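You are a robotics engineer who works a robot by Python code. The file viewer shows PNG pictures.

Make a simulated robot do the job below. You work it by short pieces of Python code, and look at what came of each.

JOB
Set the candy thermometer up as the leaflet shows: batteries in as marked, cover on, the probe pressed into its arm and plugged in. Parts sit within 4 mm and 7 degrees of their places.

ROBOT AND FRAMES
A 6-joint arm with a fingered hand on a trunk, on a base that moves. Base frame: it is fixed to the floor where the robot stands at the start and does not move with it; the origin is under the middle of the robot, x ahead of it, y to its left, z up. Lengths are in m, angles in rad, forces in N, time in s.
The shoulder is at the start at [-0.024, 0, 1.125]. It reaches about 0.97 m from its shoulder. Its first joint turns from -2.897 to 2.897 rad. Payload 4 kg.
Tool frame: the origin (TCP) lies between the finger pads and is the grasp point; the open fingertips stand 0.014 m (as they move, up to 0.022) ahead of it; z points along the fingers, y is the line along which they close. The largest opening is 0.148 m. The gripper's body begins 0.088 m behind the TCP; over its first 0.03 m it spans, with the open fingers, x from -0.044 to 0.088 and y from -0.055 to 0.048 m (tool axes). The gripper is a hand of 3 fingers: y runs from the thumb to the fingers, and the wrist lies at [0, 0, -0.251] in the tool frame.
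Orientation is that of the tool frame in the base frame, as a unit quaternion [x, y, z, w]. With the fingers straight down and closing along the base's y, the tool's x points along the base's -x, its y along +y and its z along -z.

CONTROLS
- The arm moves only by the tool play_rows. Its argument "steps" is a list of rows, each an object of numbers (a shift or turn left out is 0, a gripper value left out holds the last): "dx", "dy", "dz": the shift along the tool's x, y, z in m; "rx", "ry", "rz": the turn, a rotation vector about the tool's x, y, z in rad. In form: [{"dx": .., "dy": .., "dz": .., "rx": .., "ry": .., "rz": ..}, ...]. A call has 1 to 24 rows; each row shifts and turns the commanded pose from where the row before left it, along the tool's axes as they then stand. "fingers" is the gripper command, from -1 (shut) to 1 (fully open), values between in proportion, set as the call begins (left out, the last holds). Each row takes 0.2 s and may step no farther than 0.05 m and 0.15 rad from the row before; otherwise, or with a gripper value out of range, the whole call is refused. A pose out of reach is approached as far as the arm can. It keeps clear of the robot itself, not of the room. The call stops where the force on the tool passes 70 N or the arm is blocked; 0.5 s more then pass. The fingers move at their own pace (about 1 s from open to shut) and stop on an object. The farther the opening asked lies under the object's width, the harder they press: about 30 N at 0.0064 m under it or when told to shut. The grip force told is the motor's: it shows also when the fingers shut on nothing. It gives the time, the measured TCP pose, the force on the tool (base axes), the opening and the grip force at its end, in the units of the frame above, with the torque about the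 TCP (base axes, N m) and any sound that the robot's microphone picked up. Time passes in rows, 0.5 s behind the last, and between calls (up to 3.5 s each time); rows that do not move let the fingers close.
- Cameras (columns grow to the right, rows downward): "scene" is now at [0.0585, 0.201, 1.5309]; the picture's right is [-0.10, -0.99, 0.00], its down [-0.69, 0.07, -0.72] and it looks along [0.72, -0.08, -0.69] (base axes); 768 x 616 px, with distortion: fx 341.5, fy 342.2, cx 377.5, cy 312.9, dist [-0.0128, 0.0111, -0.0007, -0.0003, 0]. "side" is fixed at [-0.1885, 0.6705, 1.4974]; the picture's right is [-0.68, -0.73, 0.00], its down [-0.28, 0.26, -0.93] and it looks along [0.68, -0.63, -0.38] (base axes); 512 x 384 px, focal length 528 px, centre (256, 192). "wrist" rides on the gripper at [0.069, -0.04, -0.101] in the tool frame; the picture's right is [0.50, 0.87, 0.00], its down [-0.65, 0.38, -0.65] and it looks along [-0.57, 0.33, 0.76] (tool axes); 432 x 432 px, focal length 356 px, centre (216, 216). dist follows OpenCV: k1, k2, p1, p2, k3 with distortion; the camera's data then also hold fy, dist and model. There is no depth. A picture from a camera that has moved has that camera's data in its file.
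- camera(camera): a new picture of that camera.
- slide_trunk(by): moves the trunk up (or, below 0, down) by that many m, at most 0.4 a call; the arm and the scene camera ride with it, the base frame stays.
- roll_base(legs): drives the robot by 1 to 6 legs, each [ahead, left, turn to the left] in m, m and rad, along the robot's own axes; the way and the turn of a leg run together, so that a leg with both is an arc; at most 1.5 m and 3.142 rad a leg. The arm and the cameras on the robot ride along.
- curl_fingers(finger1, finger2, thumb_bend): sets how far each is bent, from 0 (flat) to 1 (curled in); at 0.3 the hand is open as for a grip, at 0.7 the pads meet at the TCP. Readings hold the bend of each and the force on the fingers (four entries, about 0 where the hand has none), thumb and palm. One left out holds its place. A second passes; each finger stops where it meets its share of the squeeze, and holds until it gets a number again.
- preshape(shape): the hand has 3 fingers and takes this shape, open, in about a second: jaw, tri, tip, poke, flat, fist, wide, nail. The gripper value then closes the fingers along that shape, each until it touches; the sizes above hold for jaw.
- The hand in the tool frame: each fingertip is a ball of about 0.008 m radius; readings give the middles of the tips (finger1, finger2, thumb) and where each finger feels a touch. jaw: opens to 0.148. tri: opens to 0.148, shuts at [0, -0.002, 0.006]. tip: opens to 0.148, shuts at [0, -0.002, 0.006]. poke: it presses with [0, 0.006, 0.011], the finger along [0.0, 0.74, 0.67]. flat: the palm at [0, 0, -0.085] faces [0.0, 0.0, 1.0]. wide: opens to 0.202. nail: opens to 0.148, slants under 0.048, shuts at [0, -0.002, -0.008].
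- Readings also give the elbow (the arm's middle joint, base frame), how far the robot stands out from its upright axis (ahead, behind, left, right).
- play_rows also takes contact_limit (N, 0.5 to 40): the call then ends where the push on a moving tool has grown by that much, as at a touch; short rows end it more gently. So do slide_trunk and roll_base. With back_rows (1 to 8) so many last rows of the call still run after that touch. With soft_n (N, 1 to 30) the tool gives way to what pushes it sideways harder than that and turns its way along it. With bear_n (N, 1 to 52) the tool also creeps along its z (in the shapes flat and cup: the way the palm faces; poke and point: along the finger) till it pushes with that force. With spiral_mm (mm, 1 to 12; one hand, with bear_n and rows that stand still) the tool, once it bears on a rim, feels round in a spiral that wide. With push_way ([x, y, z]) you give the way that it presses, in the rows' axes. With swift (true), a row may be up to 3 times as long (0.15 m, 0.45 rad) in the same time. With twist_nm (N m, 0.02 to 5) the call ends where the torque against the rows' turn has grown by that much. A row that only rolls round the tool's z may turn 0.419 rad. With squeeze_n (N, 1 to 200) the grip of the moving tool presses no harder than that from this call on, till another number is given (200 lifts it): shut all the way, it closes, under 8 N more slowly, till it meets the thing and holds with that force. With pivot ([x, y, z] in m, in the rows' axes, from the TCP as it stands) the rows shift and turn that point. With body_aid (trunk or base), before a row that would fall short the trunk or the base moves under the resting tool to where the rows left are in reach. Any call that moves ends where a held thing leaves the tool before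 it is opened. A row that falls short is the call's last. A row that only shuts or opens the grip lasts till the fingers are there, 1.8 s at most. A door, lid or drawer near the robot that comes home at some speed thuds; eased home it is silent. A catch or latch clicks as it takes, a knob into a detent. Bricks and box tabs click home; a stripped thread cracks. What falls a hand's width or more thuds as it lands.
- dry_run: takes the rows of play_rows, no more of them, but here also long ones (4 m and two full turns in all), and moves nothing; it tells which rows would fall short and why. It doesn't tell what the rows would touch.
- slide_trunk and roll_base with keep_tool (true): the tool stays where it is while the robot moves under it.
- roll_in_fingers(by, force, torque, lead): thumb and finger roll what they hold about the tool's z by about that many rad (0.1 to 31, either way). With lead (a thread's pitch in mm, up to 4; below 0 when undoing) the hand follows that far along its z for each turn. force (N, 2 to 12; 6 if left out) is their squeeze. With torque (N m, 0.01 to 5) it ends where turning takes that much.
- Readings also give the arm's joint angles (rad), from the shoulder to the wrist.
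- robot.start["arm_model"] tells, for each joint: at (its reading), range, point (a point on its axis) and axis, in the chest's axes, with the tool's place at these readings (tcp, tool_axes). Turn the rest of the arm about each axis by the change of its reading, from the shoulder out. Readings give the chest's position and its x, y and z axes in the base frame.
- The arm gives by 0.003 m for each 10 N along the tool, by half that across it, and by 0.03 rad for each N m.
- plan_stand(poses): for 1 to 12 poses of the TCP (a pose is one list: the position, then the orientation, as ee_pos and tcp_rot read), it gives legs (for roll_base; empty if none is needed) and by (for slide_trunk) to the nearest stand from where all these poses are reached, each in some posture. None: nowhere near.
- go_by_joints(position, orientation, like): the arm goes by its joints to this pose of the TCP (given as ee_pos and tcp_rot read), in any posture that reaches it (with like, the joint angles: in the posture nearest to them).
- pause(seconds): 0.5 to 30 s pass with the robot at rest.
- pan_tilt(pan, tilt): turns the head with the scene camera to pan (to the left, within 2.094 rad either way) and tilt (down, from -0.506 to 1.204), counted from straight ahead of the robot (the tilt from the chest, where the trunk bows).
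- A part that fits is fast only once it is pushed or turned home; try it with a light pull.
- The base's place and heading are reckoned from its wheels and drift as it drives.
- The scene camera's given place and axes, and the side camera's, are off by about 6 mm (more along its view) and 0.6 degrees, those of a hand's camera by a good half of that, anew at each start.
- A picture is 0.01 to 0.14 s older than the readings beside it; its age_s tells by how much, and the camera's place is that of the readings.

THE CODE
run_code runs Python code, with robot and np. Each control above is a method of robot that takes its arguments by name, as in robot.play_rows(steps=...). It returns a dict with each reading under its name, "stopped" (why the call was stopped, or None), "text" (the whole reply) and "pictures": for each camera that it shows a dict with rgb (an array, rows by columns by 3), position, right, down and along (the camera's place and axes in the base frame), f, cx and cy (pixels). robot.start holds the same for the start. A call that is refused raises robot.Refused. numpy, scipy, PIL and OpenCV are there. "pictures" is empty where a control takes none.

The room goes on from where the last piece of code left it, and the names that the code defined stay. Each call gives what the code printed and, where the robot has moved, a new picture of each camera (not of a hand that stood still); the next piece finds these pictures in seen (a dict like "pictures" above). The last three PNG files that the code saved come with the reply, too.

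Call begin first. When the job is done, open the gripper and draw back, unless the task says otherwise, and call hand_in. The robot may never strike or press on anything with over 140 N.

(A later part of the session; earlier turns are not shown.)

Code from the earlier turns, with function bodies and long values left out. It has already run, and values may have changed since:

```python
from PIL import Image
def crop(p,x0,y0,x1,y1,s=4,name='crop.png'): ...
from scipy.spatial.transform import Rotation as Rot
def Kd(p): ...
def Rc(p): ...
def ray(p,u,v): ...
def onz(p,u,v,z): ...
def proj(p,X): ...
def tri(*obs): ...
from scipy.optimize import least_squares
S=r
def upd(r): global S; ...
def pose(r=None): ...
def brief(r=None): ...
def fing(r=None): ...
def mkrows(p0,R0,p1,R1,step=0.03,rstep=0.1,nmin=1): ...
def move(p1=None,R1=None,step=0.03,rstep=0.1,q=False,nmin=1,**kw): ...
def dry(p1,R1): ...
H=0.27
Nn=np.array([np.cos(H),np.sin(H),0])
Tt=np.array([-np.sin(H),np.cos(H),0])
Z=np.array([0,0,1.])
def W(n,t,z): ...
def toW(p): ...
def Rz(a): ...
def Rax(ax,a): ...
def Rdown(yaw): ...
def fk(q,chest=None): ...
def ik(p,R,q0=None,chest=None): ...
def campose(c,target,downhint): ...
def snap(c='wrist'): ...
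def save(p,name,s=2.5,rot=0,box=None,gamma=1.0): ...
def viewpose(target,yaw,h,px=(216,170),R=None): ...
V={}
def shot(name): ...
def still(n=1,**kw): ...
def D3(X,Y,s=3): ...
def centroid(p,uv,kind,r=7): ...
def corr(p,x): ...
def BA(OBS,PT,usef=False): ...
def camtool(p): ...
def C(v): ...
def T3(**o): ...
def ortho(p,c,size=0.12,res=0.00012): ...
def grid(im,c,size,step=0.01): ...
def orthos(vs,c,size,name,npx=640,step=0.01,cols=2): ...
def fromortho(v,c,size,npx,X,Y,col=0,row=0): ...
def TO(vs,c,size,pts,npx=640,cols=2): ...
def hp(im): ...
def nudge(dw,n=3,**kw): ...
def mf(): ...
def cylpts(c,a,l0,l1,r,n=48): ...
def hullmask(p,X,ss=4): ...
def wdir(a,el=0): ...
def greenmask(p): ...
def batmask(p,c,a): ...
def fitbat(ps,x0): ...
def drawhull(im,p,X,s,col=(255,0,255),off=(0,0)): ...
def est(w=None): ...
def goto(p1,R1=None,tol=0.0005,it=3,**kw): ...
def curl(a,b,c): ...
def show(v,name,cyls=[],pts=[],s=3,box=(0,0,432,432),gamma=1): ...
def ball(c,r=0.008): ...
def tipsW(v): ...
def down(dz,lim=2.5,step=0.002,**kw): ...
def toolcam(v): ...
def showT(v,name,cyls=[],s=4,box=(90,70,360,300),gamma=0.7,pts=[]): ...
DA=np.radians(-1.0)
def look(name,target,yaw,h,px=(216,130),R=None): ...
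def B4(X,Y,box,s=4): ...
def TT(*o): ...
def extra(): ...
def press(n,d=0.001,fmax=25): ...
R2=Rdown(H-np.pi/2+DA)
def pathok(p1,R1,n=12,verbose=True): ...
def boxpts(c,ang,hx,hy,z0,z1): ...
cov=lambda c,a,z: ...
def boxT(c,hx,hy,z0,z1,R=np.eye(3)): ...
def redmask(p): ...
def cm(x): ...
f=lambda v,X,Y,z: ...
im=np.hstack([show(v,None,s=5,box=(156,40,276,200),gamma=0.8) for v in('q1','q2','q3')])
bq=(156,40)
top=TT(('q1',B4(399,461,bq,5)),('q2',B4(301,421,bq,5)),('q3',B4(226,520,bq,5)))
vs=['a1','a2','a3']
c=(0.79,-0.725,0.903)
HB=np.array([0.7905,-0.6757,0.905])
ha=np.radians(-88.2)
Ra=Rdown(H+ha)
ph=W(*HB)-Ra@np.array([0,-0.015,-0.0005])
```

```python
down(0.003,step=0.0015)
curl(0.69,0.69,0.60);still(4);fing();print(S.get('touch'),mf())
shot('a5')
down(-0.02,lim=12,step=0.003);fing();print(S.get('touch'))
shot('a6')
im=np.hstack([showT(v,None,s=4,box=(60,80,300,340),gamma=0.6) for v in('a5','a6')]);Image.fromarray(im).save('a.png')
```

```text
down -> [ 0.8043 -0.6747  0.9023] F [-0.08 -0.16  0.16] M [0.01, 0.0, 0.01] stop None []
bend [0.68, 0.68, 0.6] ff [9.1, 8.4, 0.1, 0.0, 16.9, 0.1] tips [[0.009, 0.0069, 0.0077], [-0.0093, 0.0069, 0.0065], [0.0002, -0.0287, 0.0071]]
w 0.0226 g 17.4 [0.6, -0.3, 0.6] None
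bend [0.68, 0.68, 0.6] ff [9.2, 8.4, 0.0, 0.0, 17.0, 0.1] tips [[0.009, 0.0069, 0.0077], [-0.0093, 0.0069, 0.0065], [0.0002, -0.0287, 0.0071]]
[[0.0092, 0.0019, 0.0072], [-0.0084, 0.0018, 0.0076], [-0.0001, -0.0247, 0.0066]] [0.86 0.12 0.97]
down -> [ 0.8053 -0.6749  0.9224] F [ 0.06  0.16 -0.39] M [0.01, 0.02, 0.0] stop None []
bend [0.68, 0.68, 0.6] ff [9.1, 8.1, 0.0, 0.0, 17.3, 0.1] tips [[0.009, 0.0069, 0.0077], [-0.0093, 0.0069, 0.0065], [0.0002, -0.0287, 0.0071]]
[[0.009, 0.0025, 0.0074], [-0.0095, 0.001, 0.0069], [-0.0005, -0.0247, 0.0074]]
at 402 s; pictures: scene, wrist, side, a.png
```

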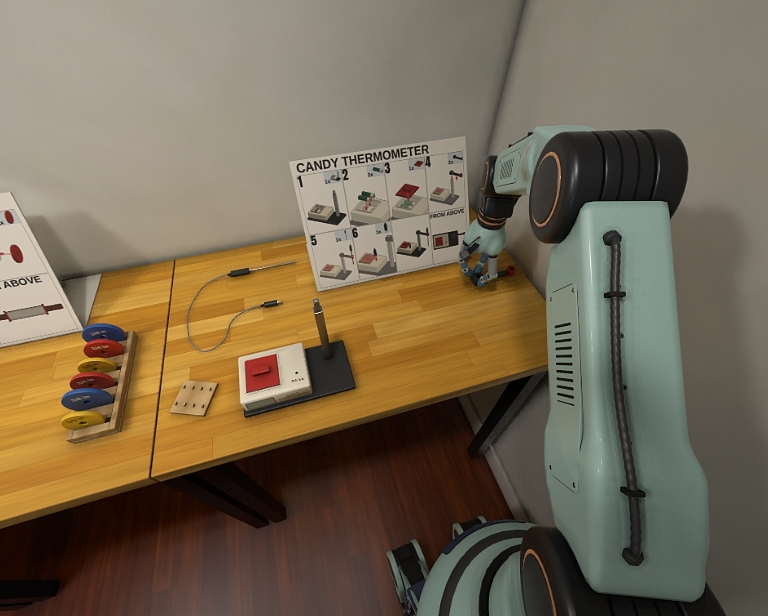

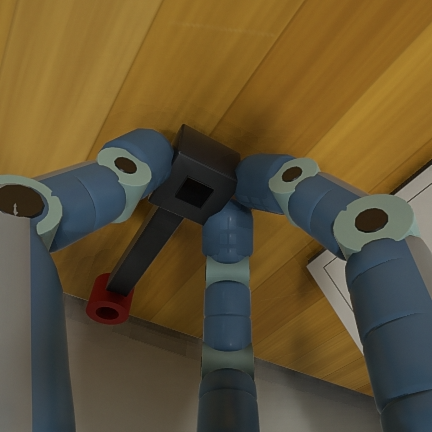

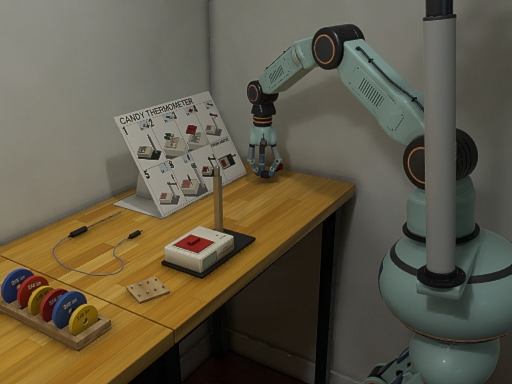

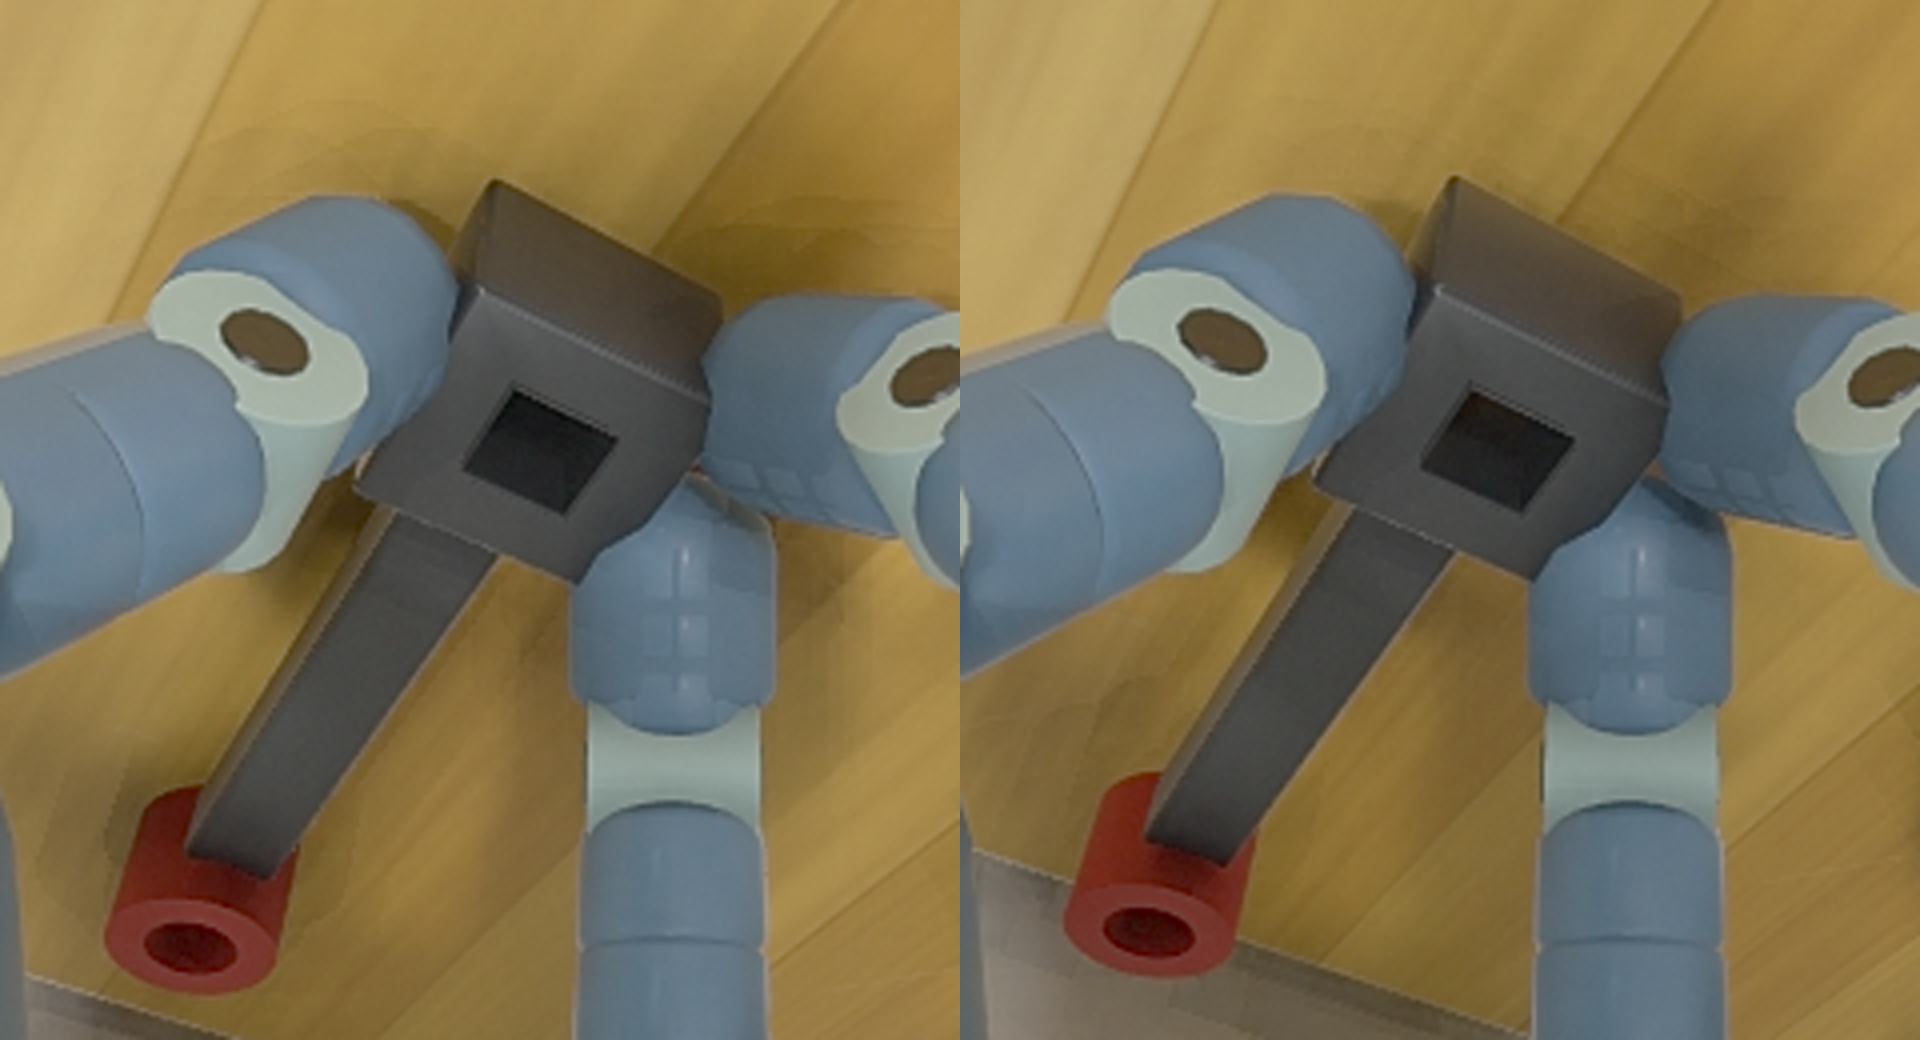

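```python
move(W(0.78,-0.65,1.0),step=0.015,q=True)
if not S['stopped']: move(W(0.72,-0.52,1.135),step=0.02,q=True)
if not S['stopped']: move(W(0.709,-0.2764,1.135),R2,step=0.02,q=True)
brief();fing();shot('a7')
showT('a7','a.png',s=6,box=(70,105,260,335),gamma=0.6);
```

```text
t 408.9 p [ 0.7584 -0.0784  1.1339] z [-0.002 -0.003 -1.   ] y [ 0.967  0.255 -0.003] F [0.1, -0.5, -0.9] M [0.02, -0.01, -0.01] w 0.0222 g 16.4 stop None q [-0.374, 0.262, 0.0, 1.506, -0.052, 1.255, 0.398]
    touch: [[0.0097, 0.0019, 0.0076], [-0.0093, 0.0008, 0.0065], [-0.0003, -0.025, 0.0066]] | joints allow a turn about the tool's z of: [2.618, -3.316]
bend [0.68, 0.68, 0.6] ff [9.1, 7.9, 0.0, 0.0, 17.1, 0.1] tips [[0.009, 0.0069, 0.0077], [-0.0093, 0.0069, 0.0065], [0.0002, -0.0287, 0.0071]]
at 409 s; pictures: scene, wrist, side, a.png
```

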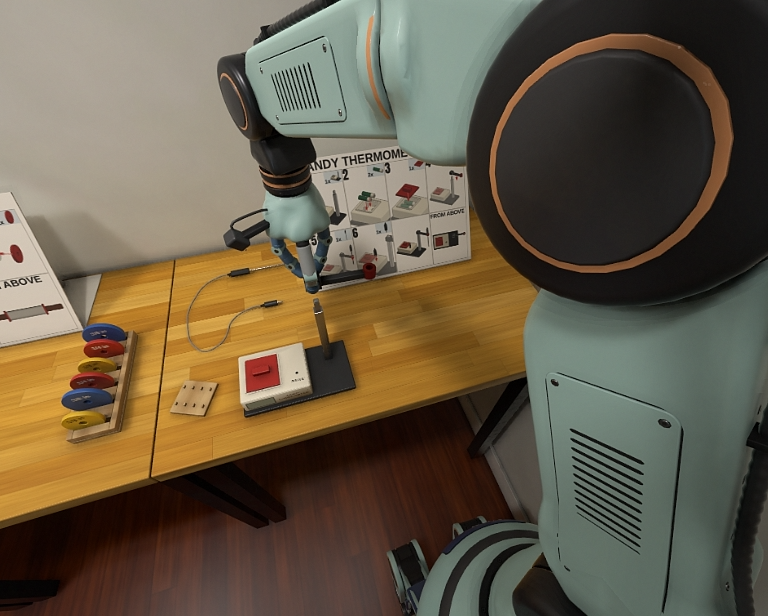

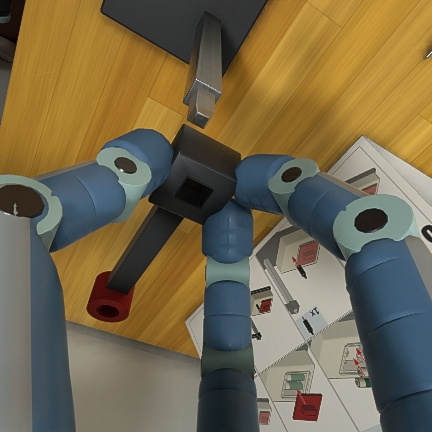

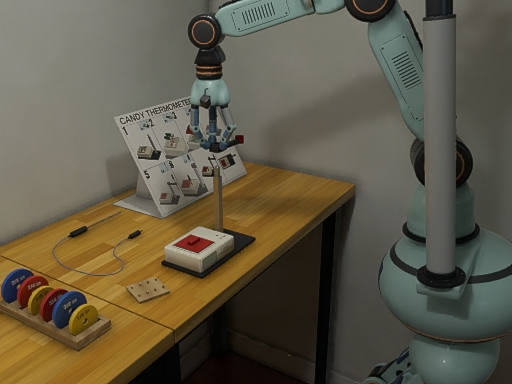

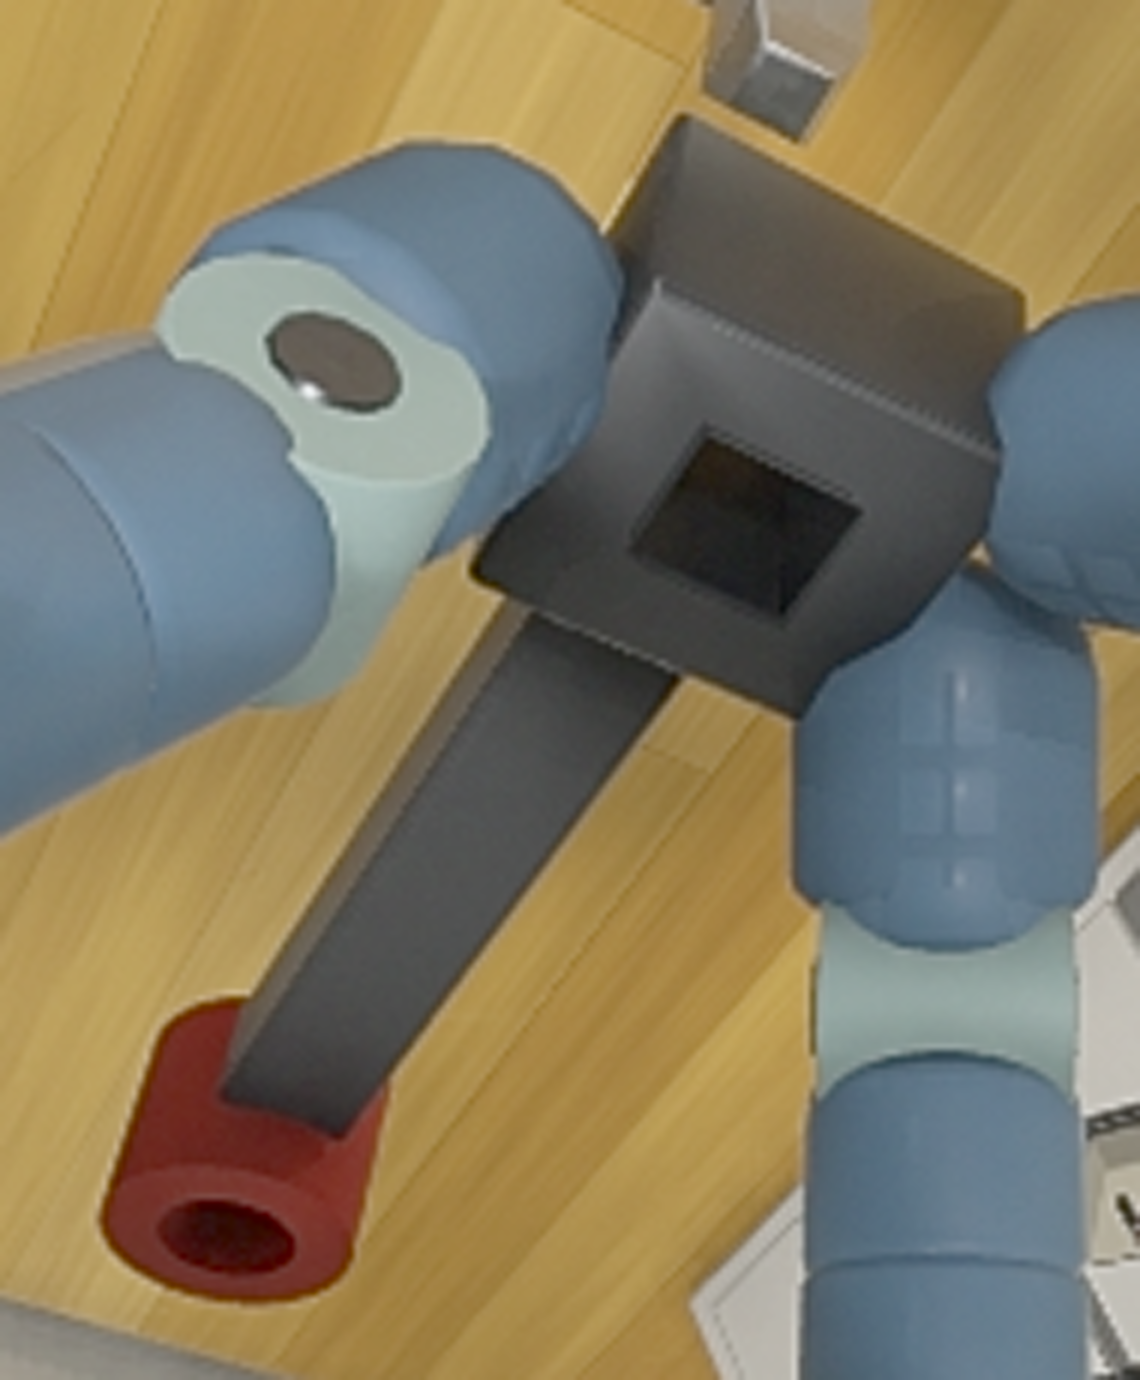

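```python
bx=(70,105)
mp=[((5.5,-5.5,0),(707,427)),((5.5,5.5,0),(863,509)),((-5.5,5.5,0),(783,622)),((-5.5,-5.5,0),(629,551)),((13,-13,0),(656,282)),((13,13,0),(1003,458)),((-13,-13,0),(471,577)),((13,-13,22),(683,112)),((13,13,22),(1028,298)),((-96.5,0,1.5),(228,1234))]
tc=toolcam('a7')
def f(x):
    Rm=Rot.from_rotvec(x[3:]).as_matrix()
    return np.r_[np.concatenate([proj(tc,x[:3]+Rm@np.array(m)/1000)[0]-B4(*uv,bx,6) for m,uv in mp]),(x[2]-0.0)/0.001*0.5]
s=least_squares(f,[0,-0.012,0,0,0,0],x_scale=0.001);print(s.x[:3]*1000,np.degrees(s.x[3:]),s.fun.round(1))
Rh=Rot.from_rotvec(s.x[3:]).as_matrix();hbot=s.x[:3]+Rh@np.array([0,0,0.022])
PEG=onz(C('a7'),*B4(777,92,bx,6),1.0798);print(toW(PEG),top[0])
```

```text
[ -5.0087 -10.9251   4.1925] [-1.632   1.1669  0.8645] [-0.3  0.2 -0.7 -0.6 -1.5 -0.6 -0.6 -0.6 -0.6 -0.1  3.4  2.9  0.2 -0.2  1.1 -0.3 -1.8 -1.   0.6  0.7  2.1]
[ 0.6959 -0.276   1.0798] [ 0.6972 -0.2764  1.0798]
at 409 s; pictures: none, as the robot has not moved
```

```python
def f(x):
    Rm=Rot.from_rotvec(x[3:6]).as_matrix();out=[]
    for m,uv in mp:
        m=np.array(m,float)
        if abs(m[0])==13: m[:2]*=x[6];m[2]*=x[7]
        if abs(m[0])==5.5: m[:2]*=x[8]
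        out.append(proj(tc,x[:3]+Rm@m/1000)[0]-B4(*uv,bx,6))
    return np.r_[np.concatenate(out),(x[2]+0.0)/0.0001,(x[7]-0.96)/0.04*0.5,x[3]/0.02*0.5]
s=least_squares(f,[0,-0.012,0,0,0,0,1,1,1],x_scale=0.001);print(s.x[:3]*1000,np.degrees(s.x[3:6]),s.x[6:],s.fun.round(1))
Rh=Rot.from_rotvec(s.x[3:6]).as_matrix();hbot=s.x[:3]+Rh@np.array([0,0,0.022]);print(hbot)
PEG=W(0.6968,-0.2763,1.0798)
R4=R2@Rh.T
pt=PEG-R4@hbot;print(toW(pt))
goto(pt+0.004*Z,R4,step=0.008,it=4)
shot('a8');show('a8','a.png',[boxpts(toW(PEG),DA,0.0075,0.0075,1.053,1.053)],s=6,box=(120,40,300,240),gamma=0.7);
sd=snap('side');sc=snap('scene');crop(sd,180,130,270,200,10,'b.png');crop(sc,280,260,400,340,9,'c.png')
```

```text
[ -1.9891 -12.2374   0.0023] [-0.9193  2.5015  0.5193] [0.9578 0.8998 0.9833] [-0.4 -0.2 -0.2 -1.  -1.1 -0.9 -0.8 -0.8 -0.8  0.5  3.3  2.6  0.6 -0.6  0.6  0.5 -1.7 -0.7  0.4  0.5  0.  -0.8 -0.4]
[-0.001  -0.0119  0.022 ]
[ 0.7091 -0.2744  1.1015]
at [ 0.7093 -0.275   1.106 ] err mm [-0.2  0.6 -0.5] rot 0.0044 F [0.5, 0.9, -1.5]
at 412 s; pictures: scene, wrist, side, a.png, b.png, c.png
```

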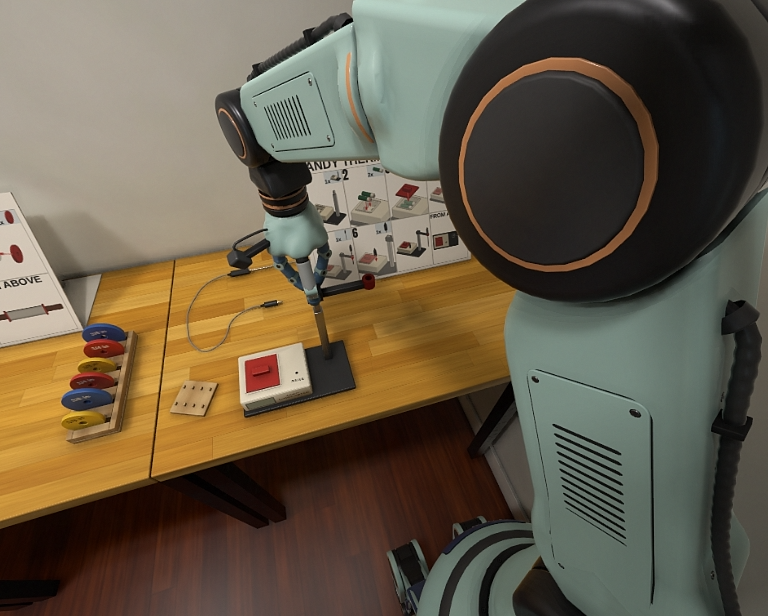

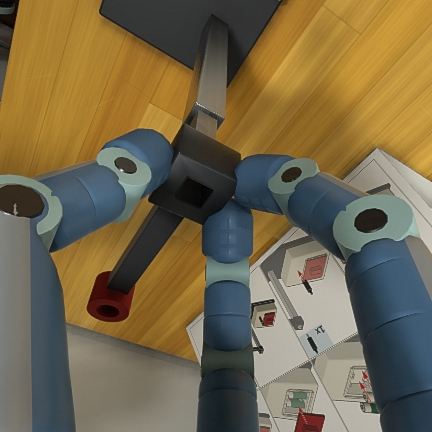

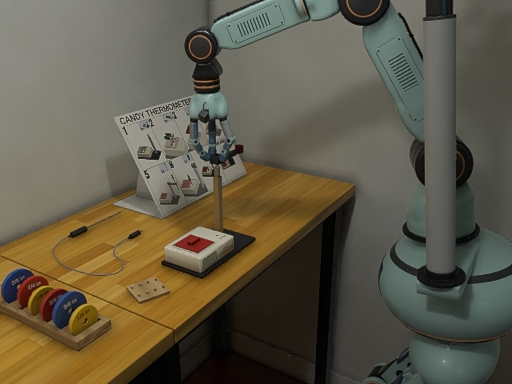

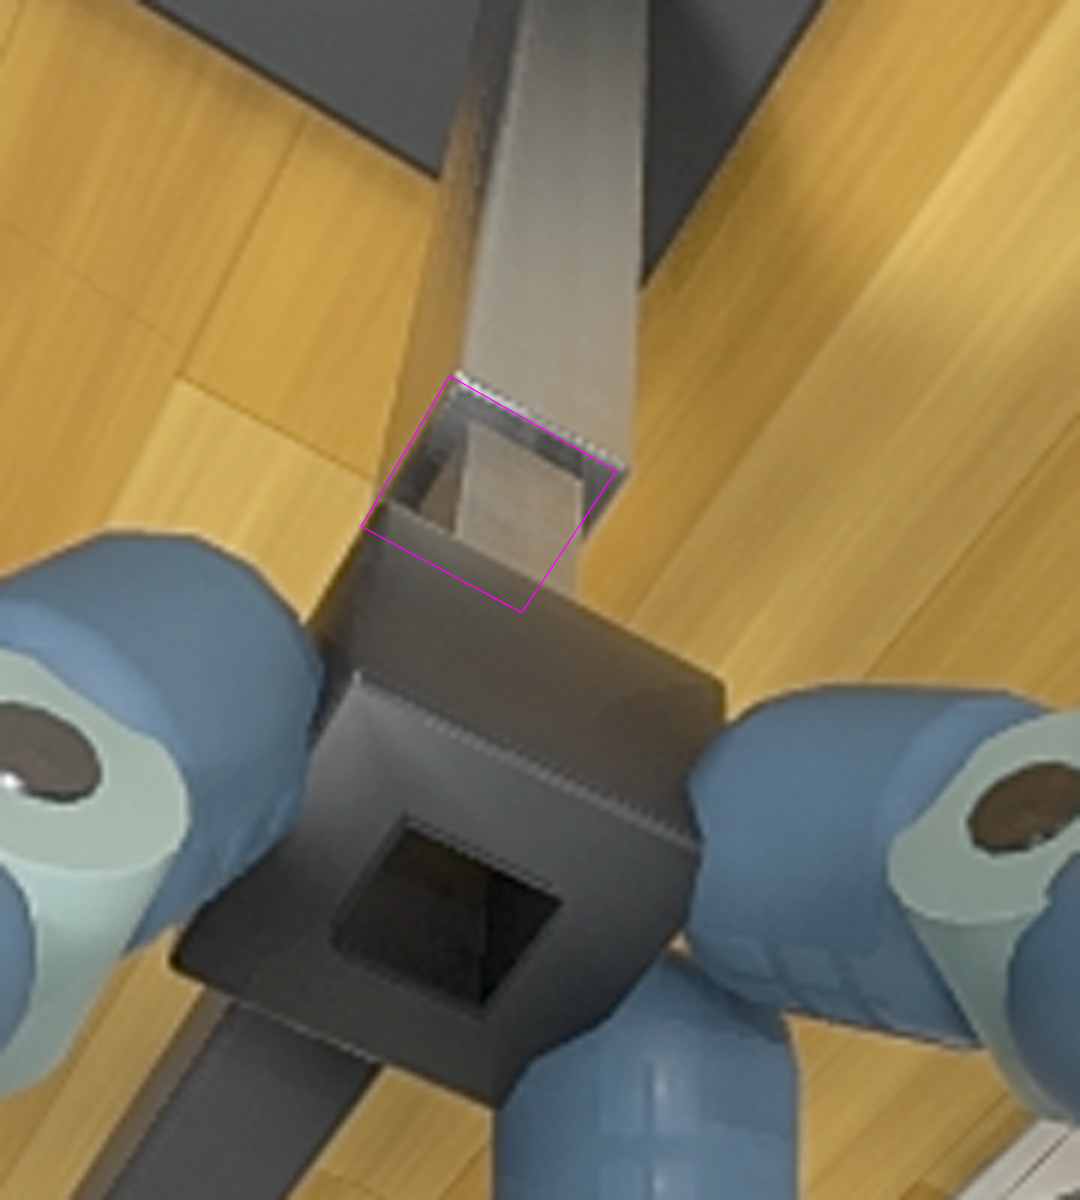

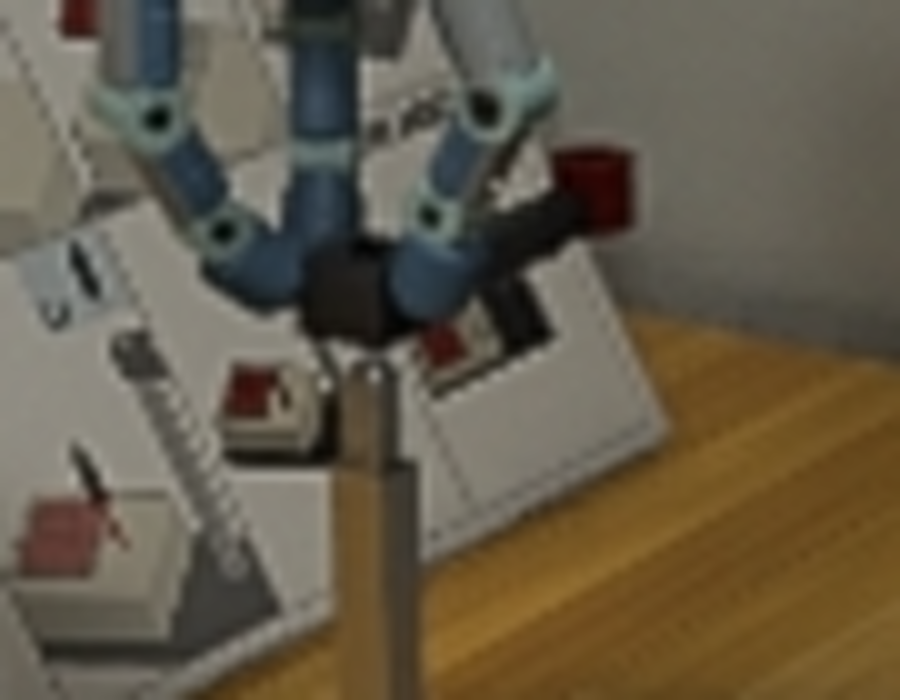

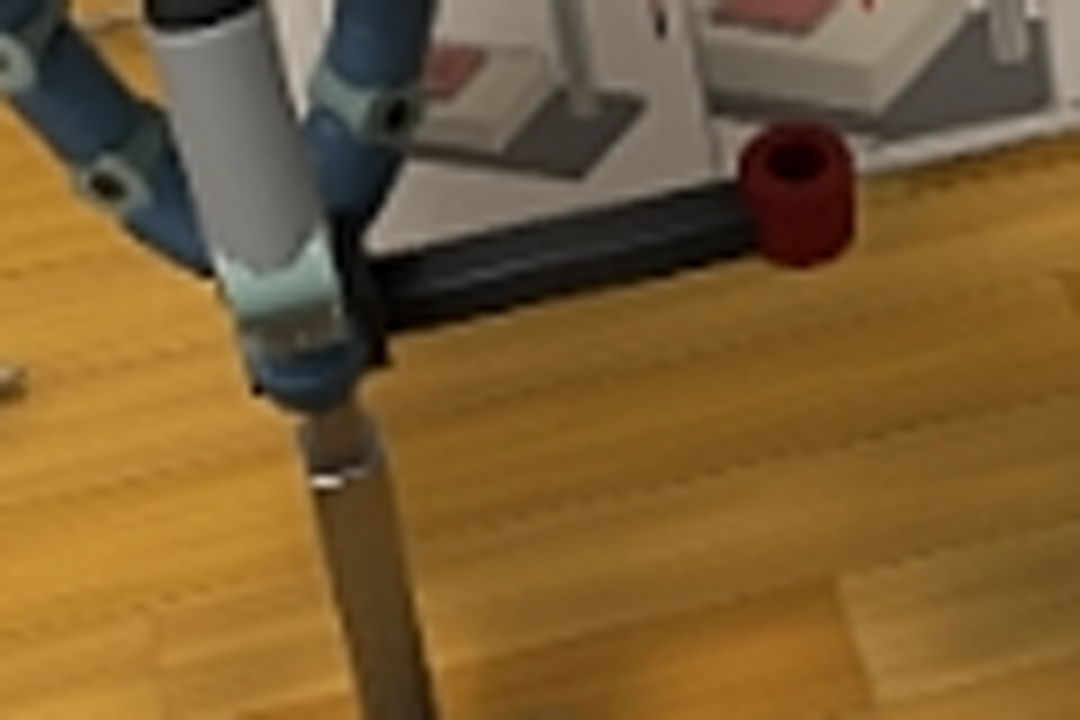

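```python
nudge(0.0004*Nn+0.0003*Tt,1)
down(0.024,step=0.001,lim=3);fing()
shot('a9');show('a9','a.png',s=5,box=(70,60,300,335),gamma=0.7);
```

```text
down -> [ 0.7098 -0.2758  1.0813] F [-0.43  0.27 -0.51] M [0.03, 0.01, -0.01] stop None []
bend [0.68, 0.68, 0.6] ff [9.1, 8.1, 0.0, 0.1, 17.4, 0.1] tips [[0.009, 0.0069, 0.0077], [-0.0093, 0.0069, 0.0065], [0.0003, -0.0295, 0.0071]]
at 418 s; pictures: scene, wrist, side, a.png
```

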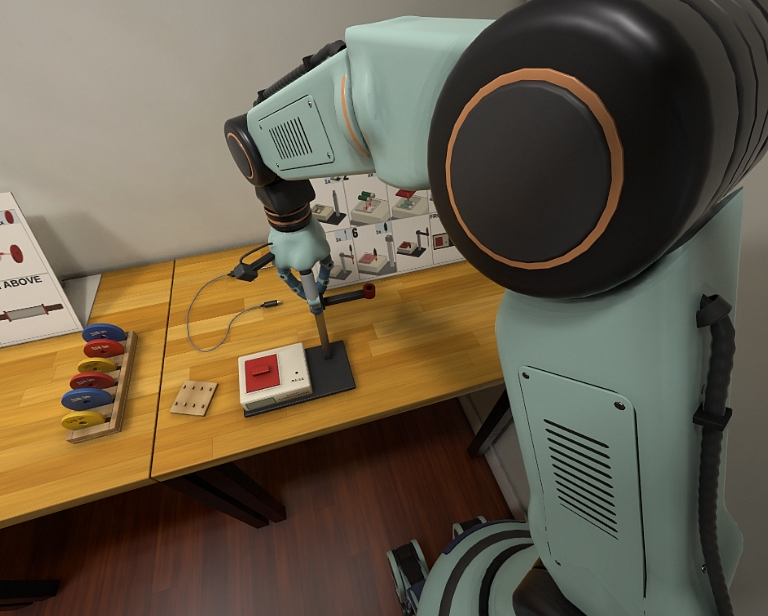

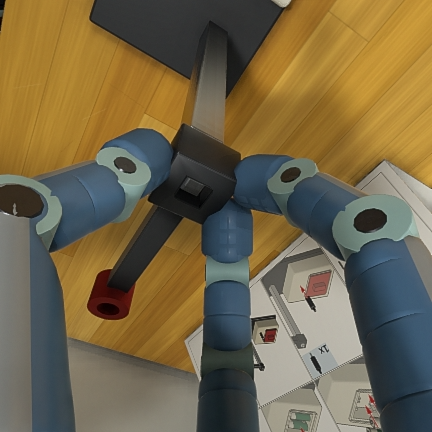

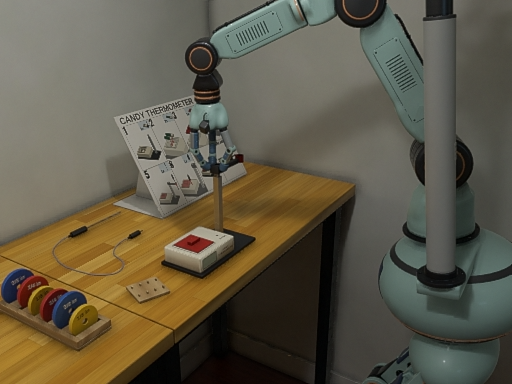

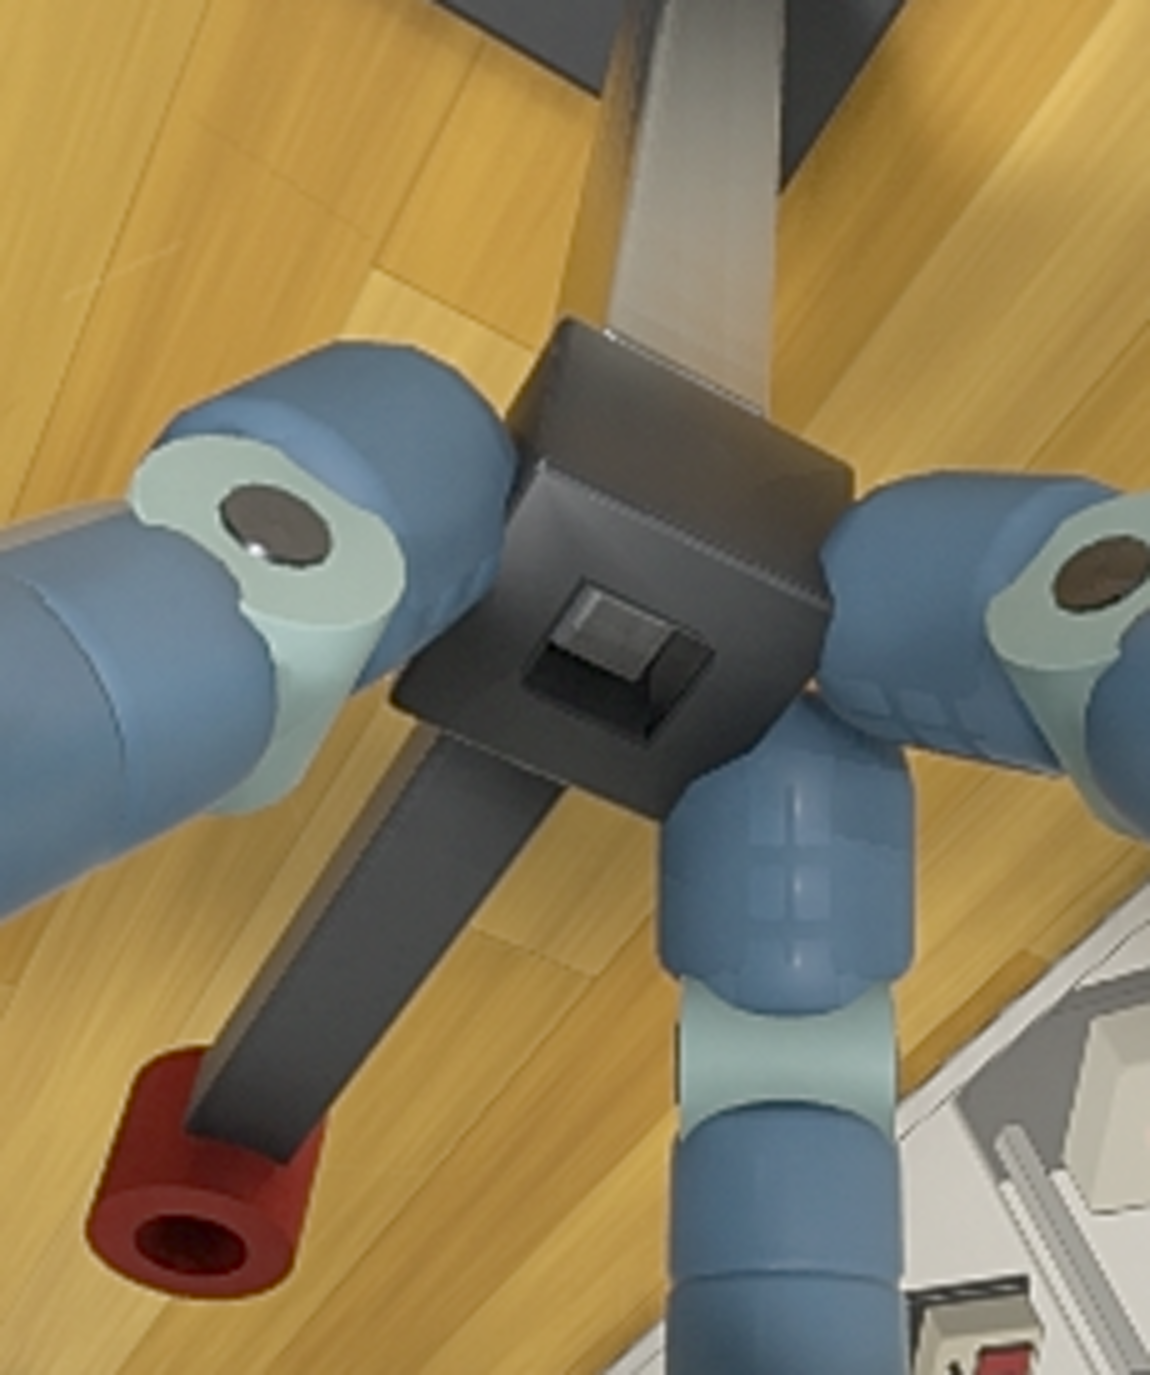

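```python
press(18,fmax=14);fing()
shot('a10');show('a10','a.png',s=5,box=(70,60,300,335),gamma=0.7);
```

```text
0 [ 0.7095 -0.2762  1.0807] [-0.3  -0.42 -0.73] [0.06, 0.0, 0.03] [0.0077, 0.0065, 0.0071] []
1 [ 0.7099 -0.2756  1.0797] [-0.29  0.12 -0.65] [0.06, 0.02, 0.02] [0.0073, 0.0065, 0.0071] []
2 [ 0.7099 -0.2758  1.0781] [ 0.18  0.23 -1.02] [0.04, 0.04, -0.03] [0.0073, 0.0065, 0.0071] []
3 [ 0.7099 -0.2757  1.0781] [-0.31  0.27 -0.38] [0.02, -0.02, -0.05] [0.0073, 0.0065, 0.0071] []
4 [ 0.7103 -0.2759  1.0769] [-0.33 -0.02 -0.52] [0.06, 0.02, 0.04] [0.0073, 0.0065, 0.0071] []
5 [ 0.7097 -0.2754  1.0756] [ 0.05 -0.49 -0.53] [0.06, -0.01, 0.01] [0.0073, 0.0065, 0.0071] []
6 [ 0.7089 -0.2751  1.0742] [1.05 0.69 0.02] [0.06, -0.01, 0.0] [0.0073, 0.0065, 0.0071] []
7 [ 0.7092 -0.2757  1.0732] [ 0.58 -0.26 -0.22] [0.04, -0.03, 0.0] [0.0073, 0.0065, 0.0071] []
8 [ 0.7092 -0.2757  1.0732] [ 0.43 -0.06 -0.83] [0.05, -0.01, -0.02] [0.0073, 0.0065, 0.0071] []
9 [ 0.7095 -0.2759  1.0718] [0.36 1.6  0.63] [0.05, -0.02, -0.02] [0.0073, 0.0069, 0.0071] []
10 [ 0.7094 -0.2756  1.0714] [0.14 0.51 4.89] [0.01, 0.01, -0.04] [0.0073, 0.0069, 0.0071] []
11 [ 0.7089 -0.2758  1.0715] [0.   0.67 6.86] [0.02, 0.06, 0.02] [0.0073, 0.0059, 0.0071] []
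12 [ 0.709  -0.2762  1.0711] [0.15 0.56 7.25] [-0.03, 0.01, -0.04] [0.0073, 0.0059, 0.0071] []
13 [ 0.709  -0.2762  1.071 ] [0.68 0.41 8.68] [-0.02, 0.07, 0.0] [0.0054, 0.0059, 0.0071] []
14 [ 0.7096 -0.2757  1.071 ] [ 0.8   0.39 11.39] [0.0, 0.08, 0.0] [0.0054, 0.0059, 0.0071] []
15 [ 0.7108 -0.276   1.0682] [5.05 1.32 9.94] [0.0, 0.02, 0.0] [0.0065, 0.0066, 0.0076] []
16 [ 0.7103 -0.2756  1.0679] [2.52 0.64 9.16] [0.0, 0.06, 0.02] [0.0065, 0.0066, 0.0076] []
17 [ 0.7102 -0.276   1.0675] [ 2.3   2.37 10.69] [-0.03, 0.09, -0.02] [0.0057, 0.0058, 0.0064] []
bend [0.7, 0.7, 0.59] ff [11.7, 10.9, 0.0, 0.0, 17.6, 0.0] tips [[0.0066, 0.0058, 0.0057], [-0.0075, 0.0062, 0.0058], [0.0003, -0.0294, 0.0064]]
at 431 s; pictures: scene, wrist, side, a.png
```

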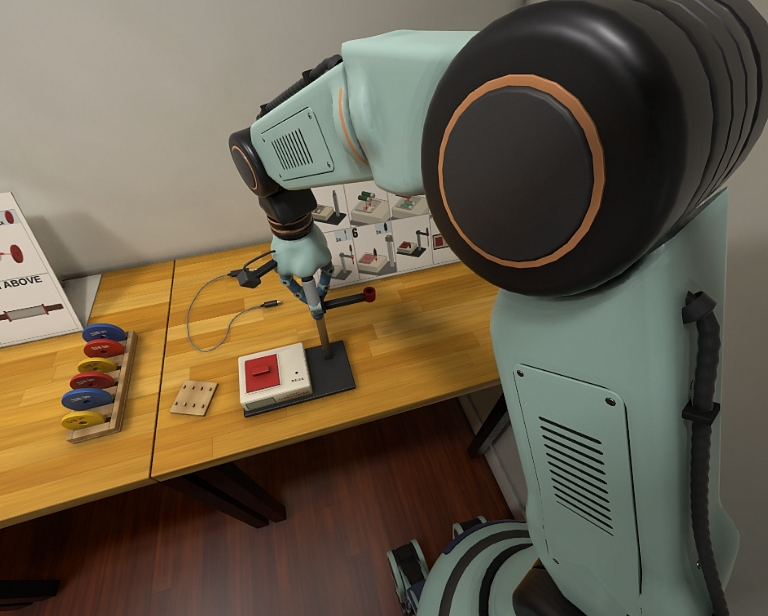

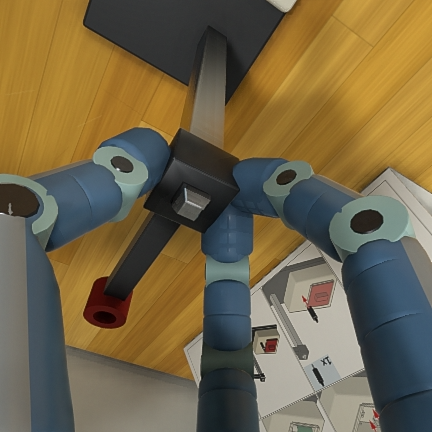

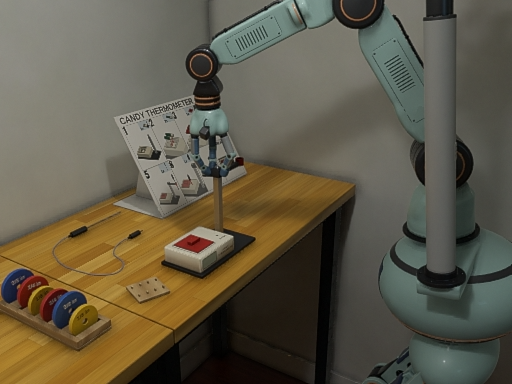

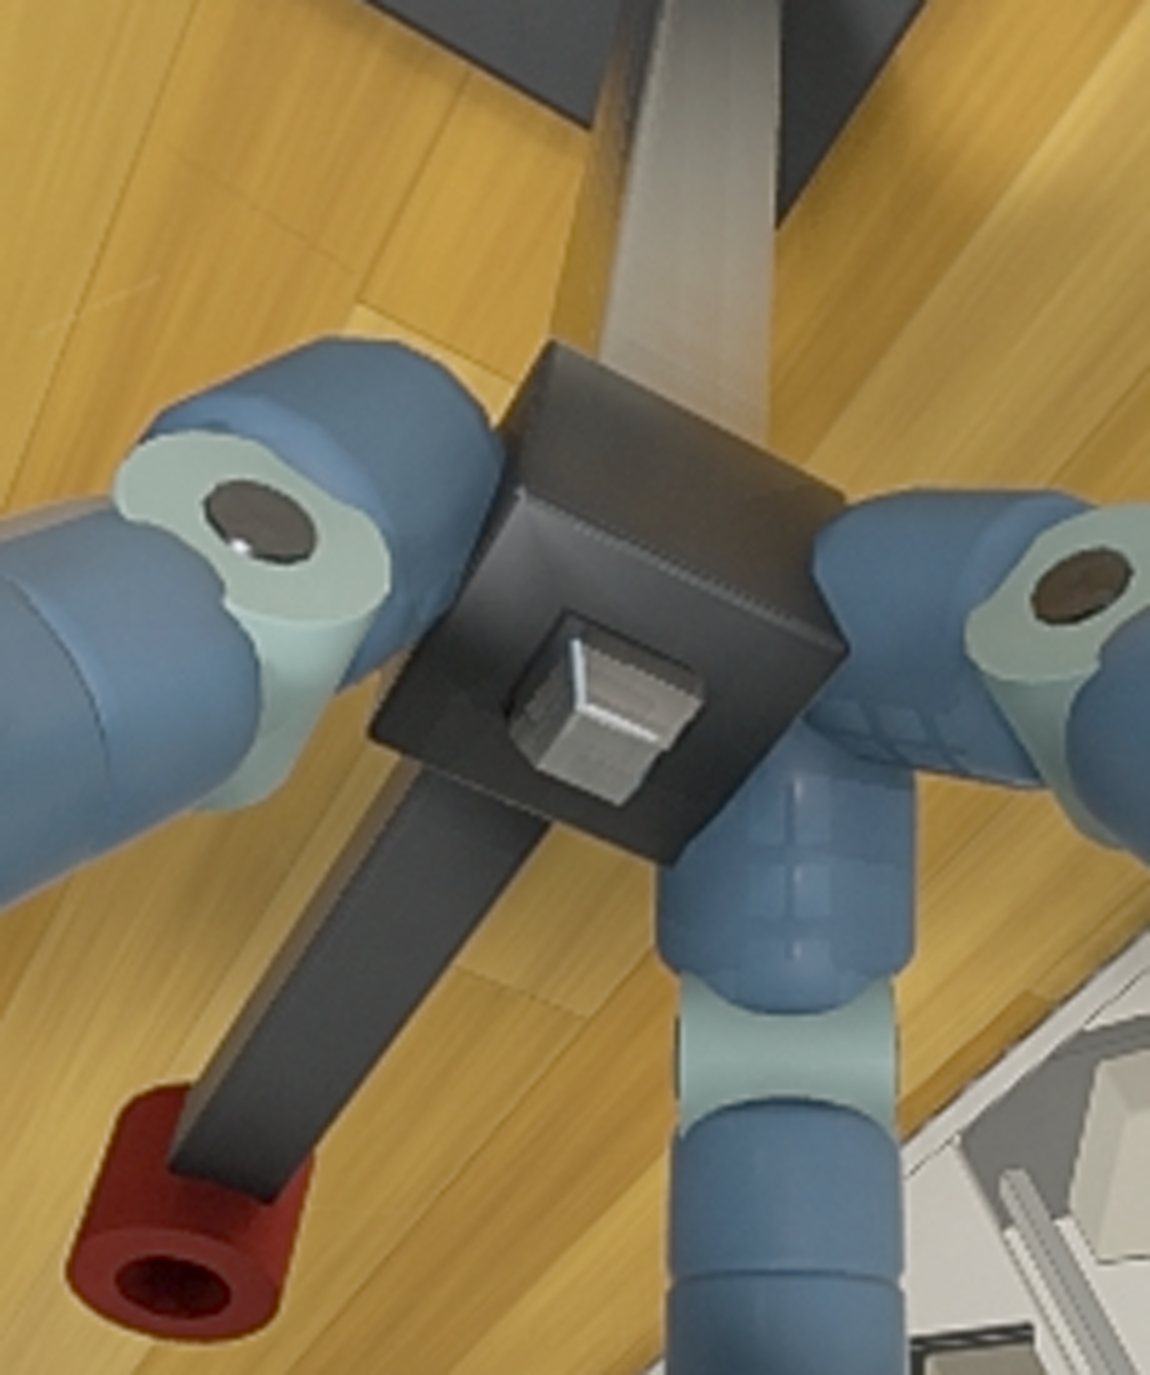

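```python
for i in range(6):
    nudge([0,0,0.001],2);print(toW(est()[0]),mf(),extra())
    if mf()[2]<1.5: break
still(6,fingers=-0.1);fing();print(extra())
down(-0.045,lim=6,step=0.004)
if est()[0][2]>1.11:
    upd(robot.preshape(shape='tip'))
    # low side view of the joint from the robot's side
    p1,R1=campose(W(0.56,-0.30,1.13),W(0.697,-0.30,1.12),Z);print(toW(p1),R1[:,2]);pathok(p1,R1)
```

```text
[ 0.7102 -0.2761  1.0675] [ 2.58  2.42 11.01] []
[ 0.7099 -0.276   1.0675] [2.66 0.86 7.55] []
[ 0.7099 -0.2761  1.0675] [2.43 2.07 5.3 ] []
[ 0.71   -0.2761  1.068 ] [2.42 2.45 2.63] []
[ 0.71   -0.2755  1.0687] [2.29 0.98 0.57] []
bend [0.52, 0.52, 0.52] ff [0.0, 0.0, 0.0, 0.0, 0.0, 0.0] tips [[0.036, 0.0211, 0.0061], [-0.0359, 0.0204, 0.0066], [0.0003, -0.0405, 0.0054]]
[]
down -> [ 0.7089 -0.2771  1.1124] F [-0.05 -0.1   0.39] M [0.04, -0.02, 0.0] stop None []
[ 0.6878 -0.2998  1.1153] [ 0.6813  0.1886 -0.7073]
path worst 0.0 q [-0.53 -0.1   0.    2.3  -1.35  0.42  0.62]
at 441 s; pictures: scene, wrist, side
```

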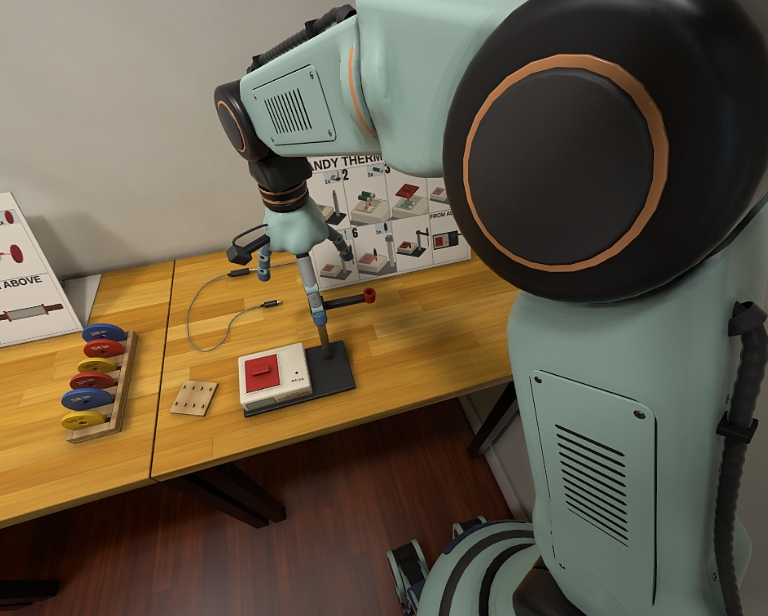

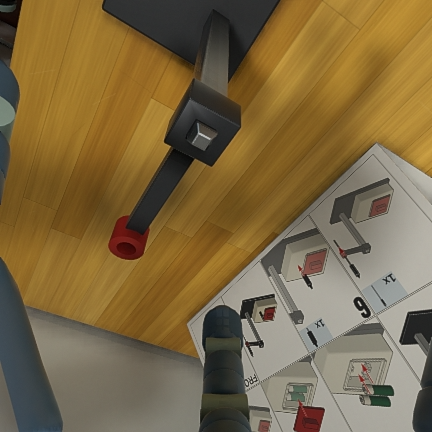

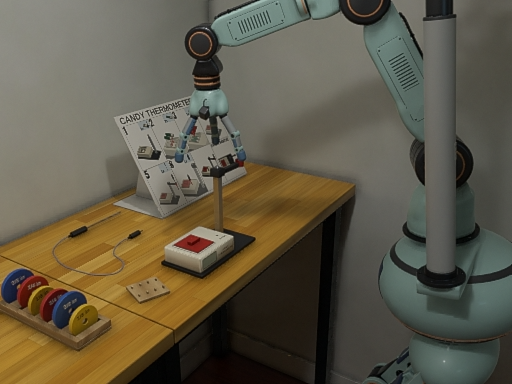

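```python
move(pose()[0]+0.02*Z,q=True)
for nm,tg,yw,px in [('r1',(0.696,-0.33,1.07),-1.57,(216,120)),('r2',(0.696,-0.33,1.07),0.0,(216,120)),('r3',(0.696,-0.33,1.07),1.0,(216,120))]:
    p1,R1=viewpose(W(*tg),H-0.52+yw,0.18,px)
    if pathok(p1,R1): look(nm,tg,H-0.52+yw,0.18,px=px)
Rv=Rax(Tt,np.radians(17))@Rdown(H-0.52)
p1,R1=viewpose(W(0.695,-0.373,1.07),0,0.17,(216,60),Rv);print(toW(p1))
if pathok(p1,R1): look('r4',(0.695,-0.373,1.07),0,0.17,(216,60),Rv)
orthos(['r1','r2','r3','r4'],(0.696,-0.325,1.071),0.14,'a.png',npx=800)
```

```text
path worst 0.0 q [-0.27  0.18  0.    1.63 -0.04  1.21  0.8 ]
path worst 0.0 q [-0.27  0.19  0.    1.62 -0.04  1.21 -0.77]
path worst 0.0 q [-0.28  0.18  0.    1.62 -0.04  1.21 -1.76]
[ 0.7415 -0.3727  1.1202]
path worst 0.0 q [-0.14  0.5   0.    1.18  0.02  1.63 -0.91]
at 454 s; pictures: scene, wrist, side, a.png
```

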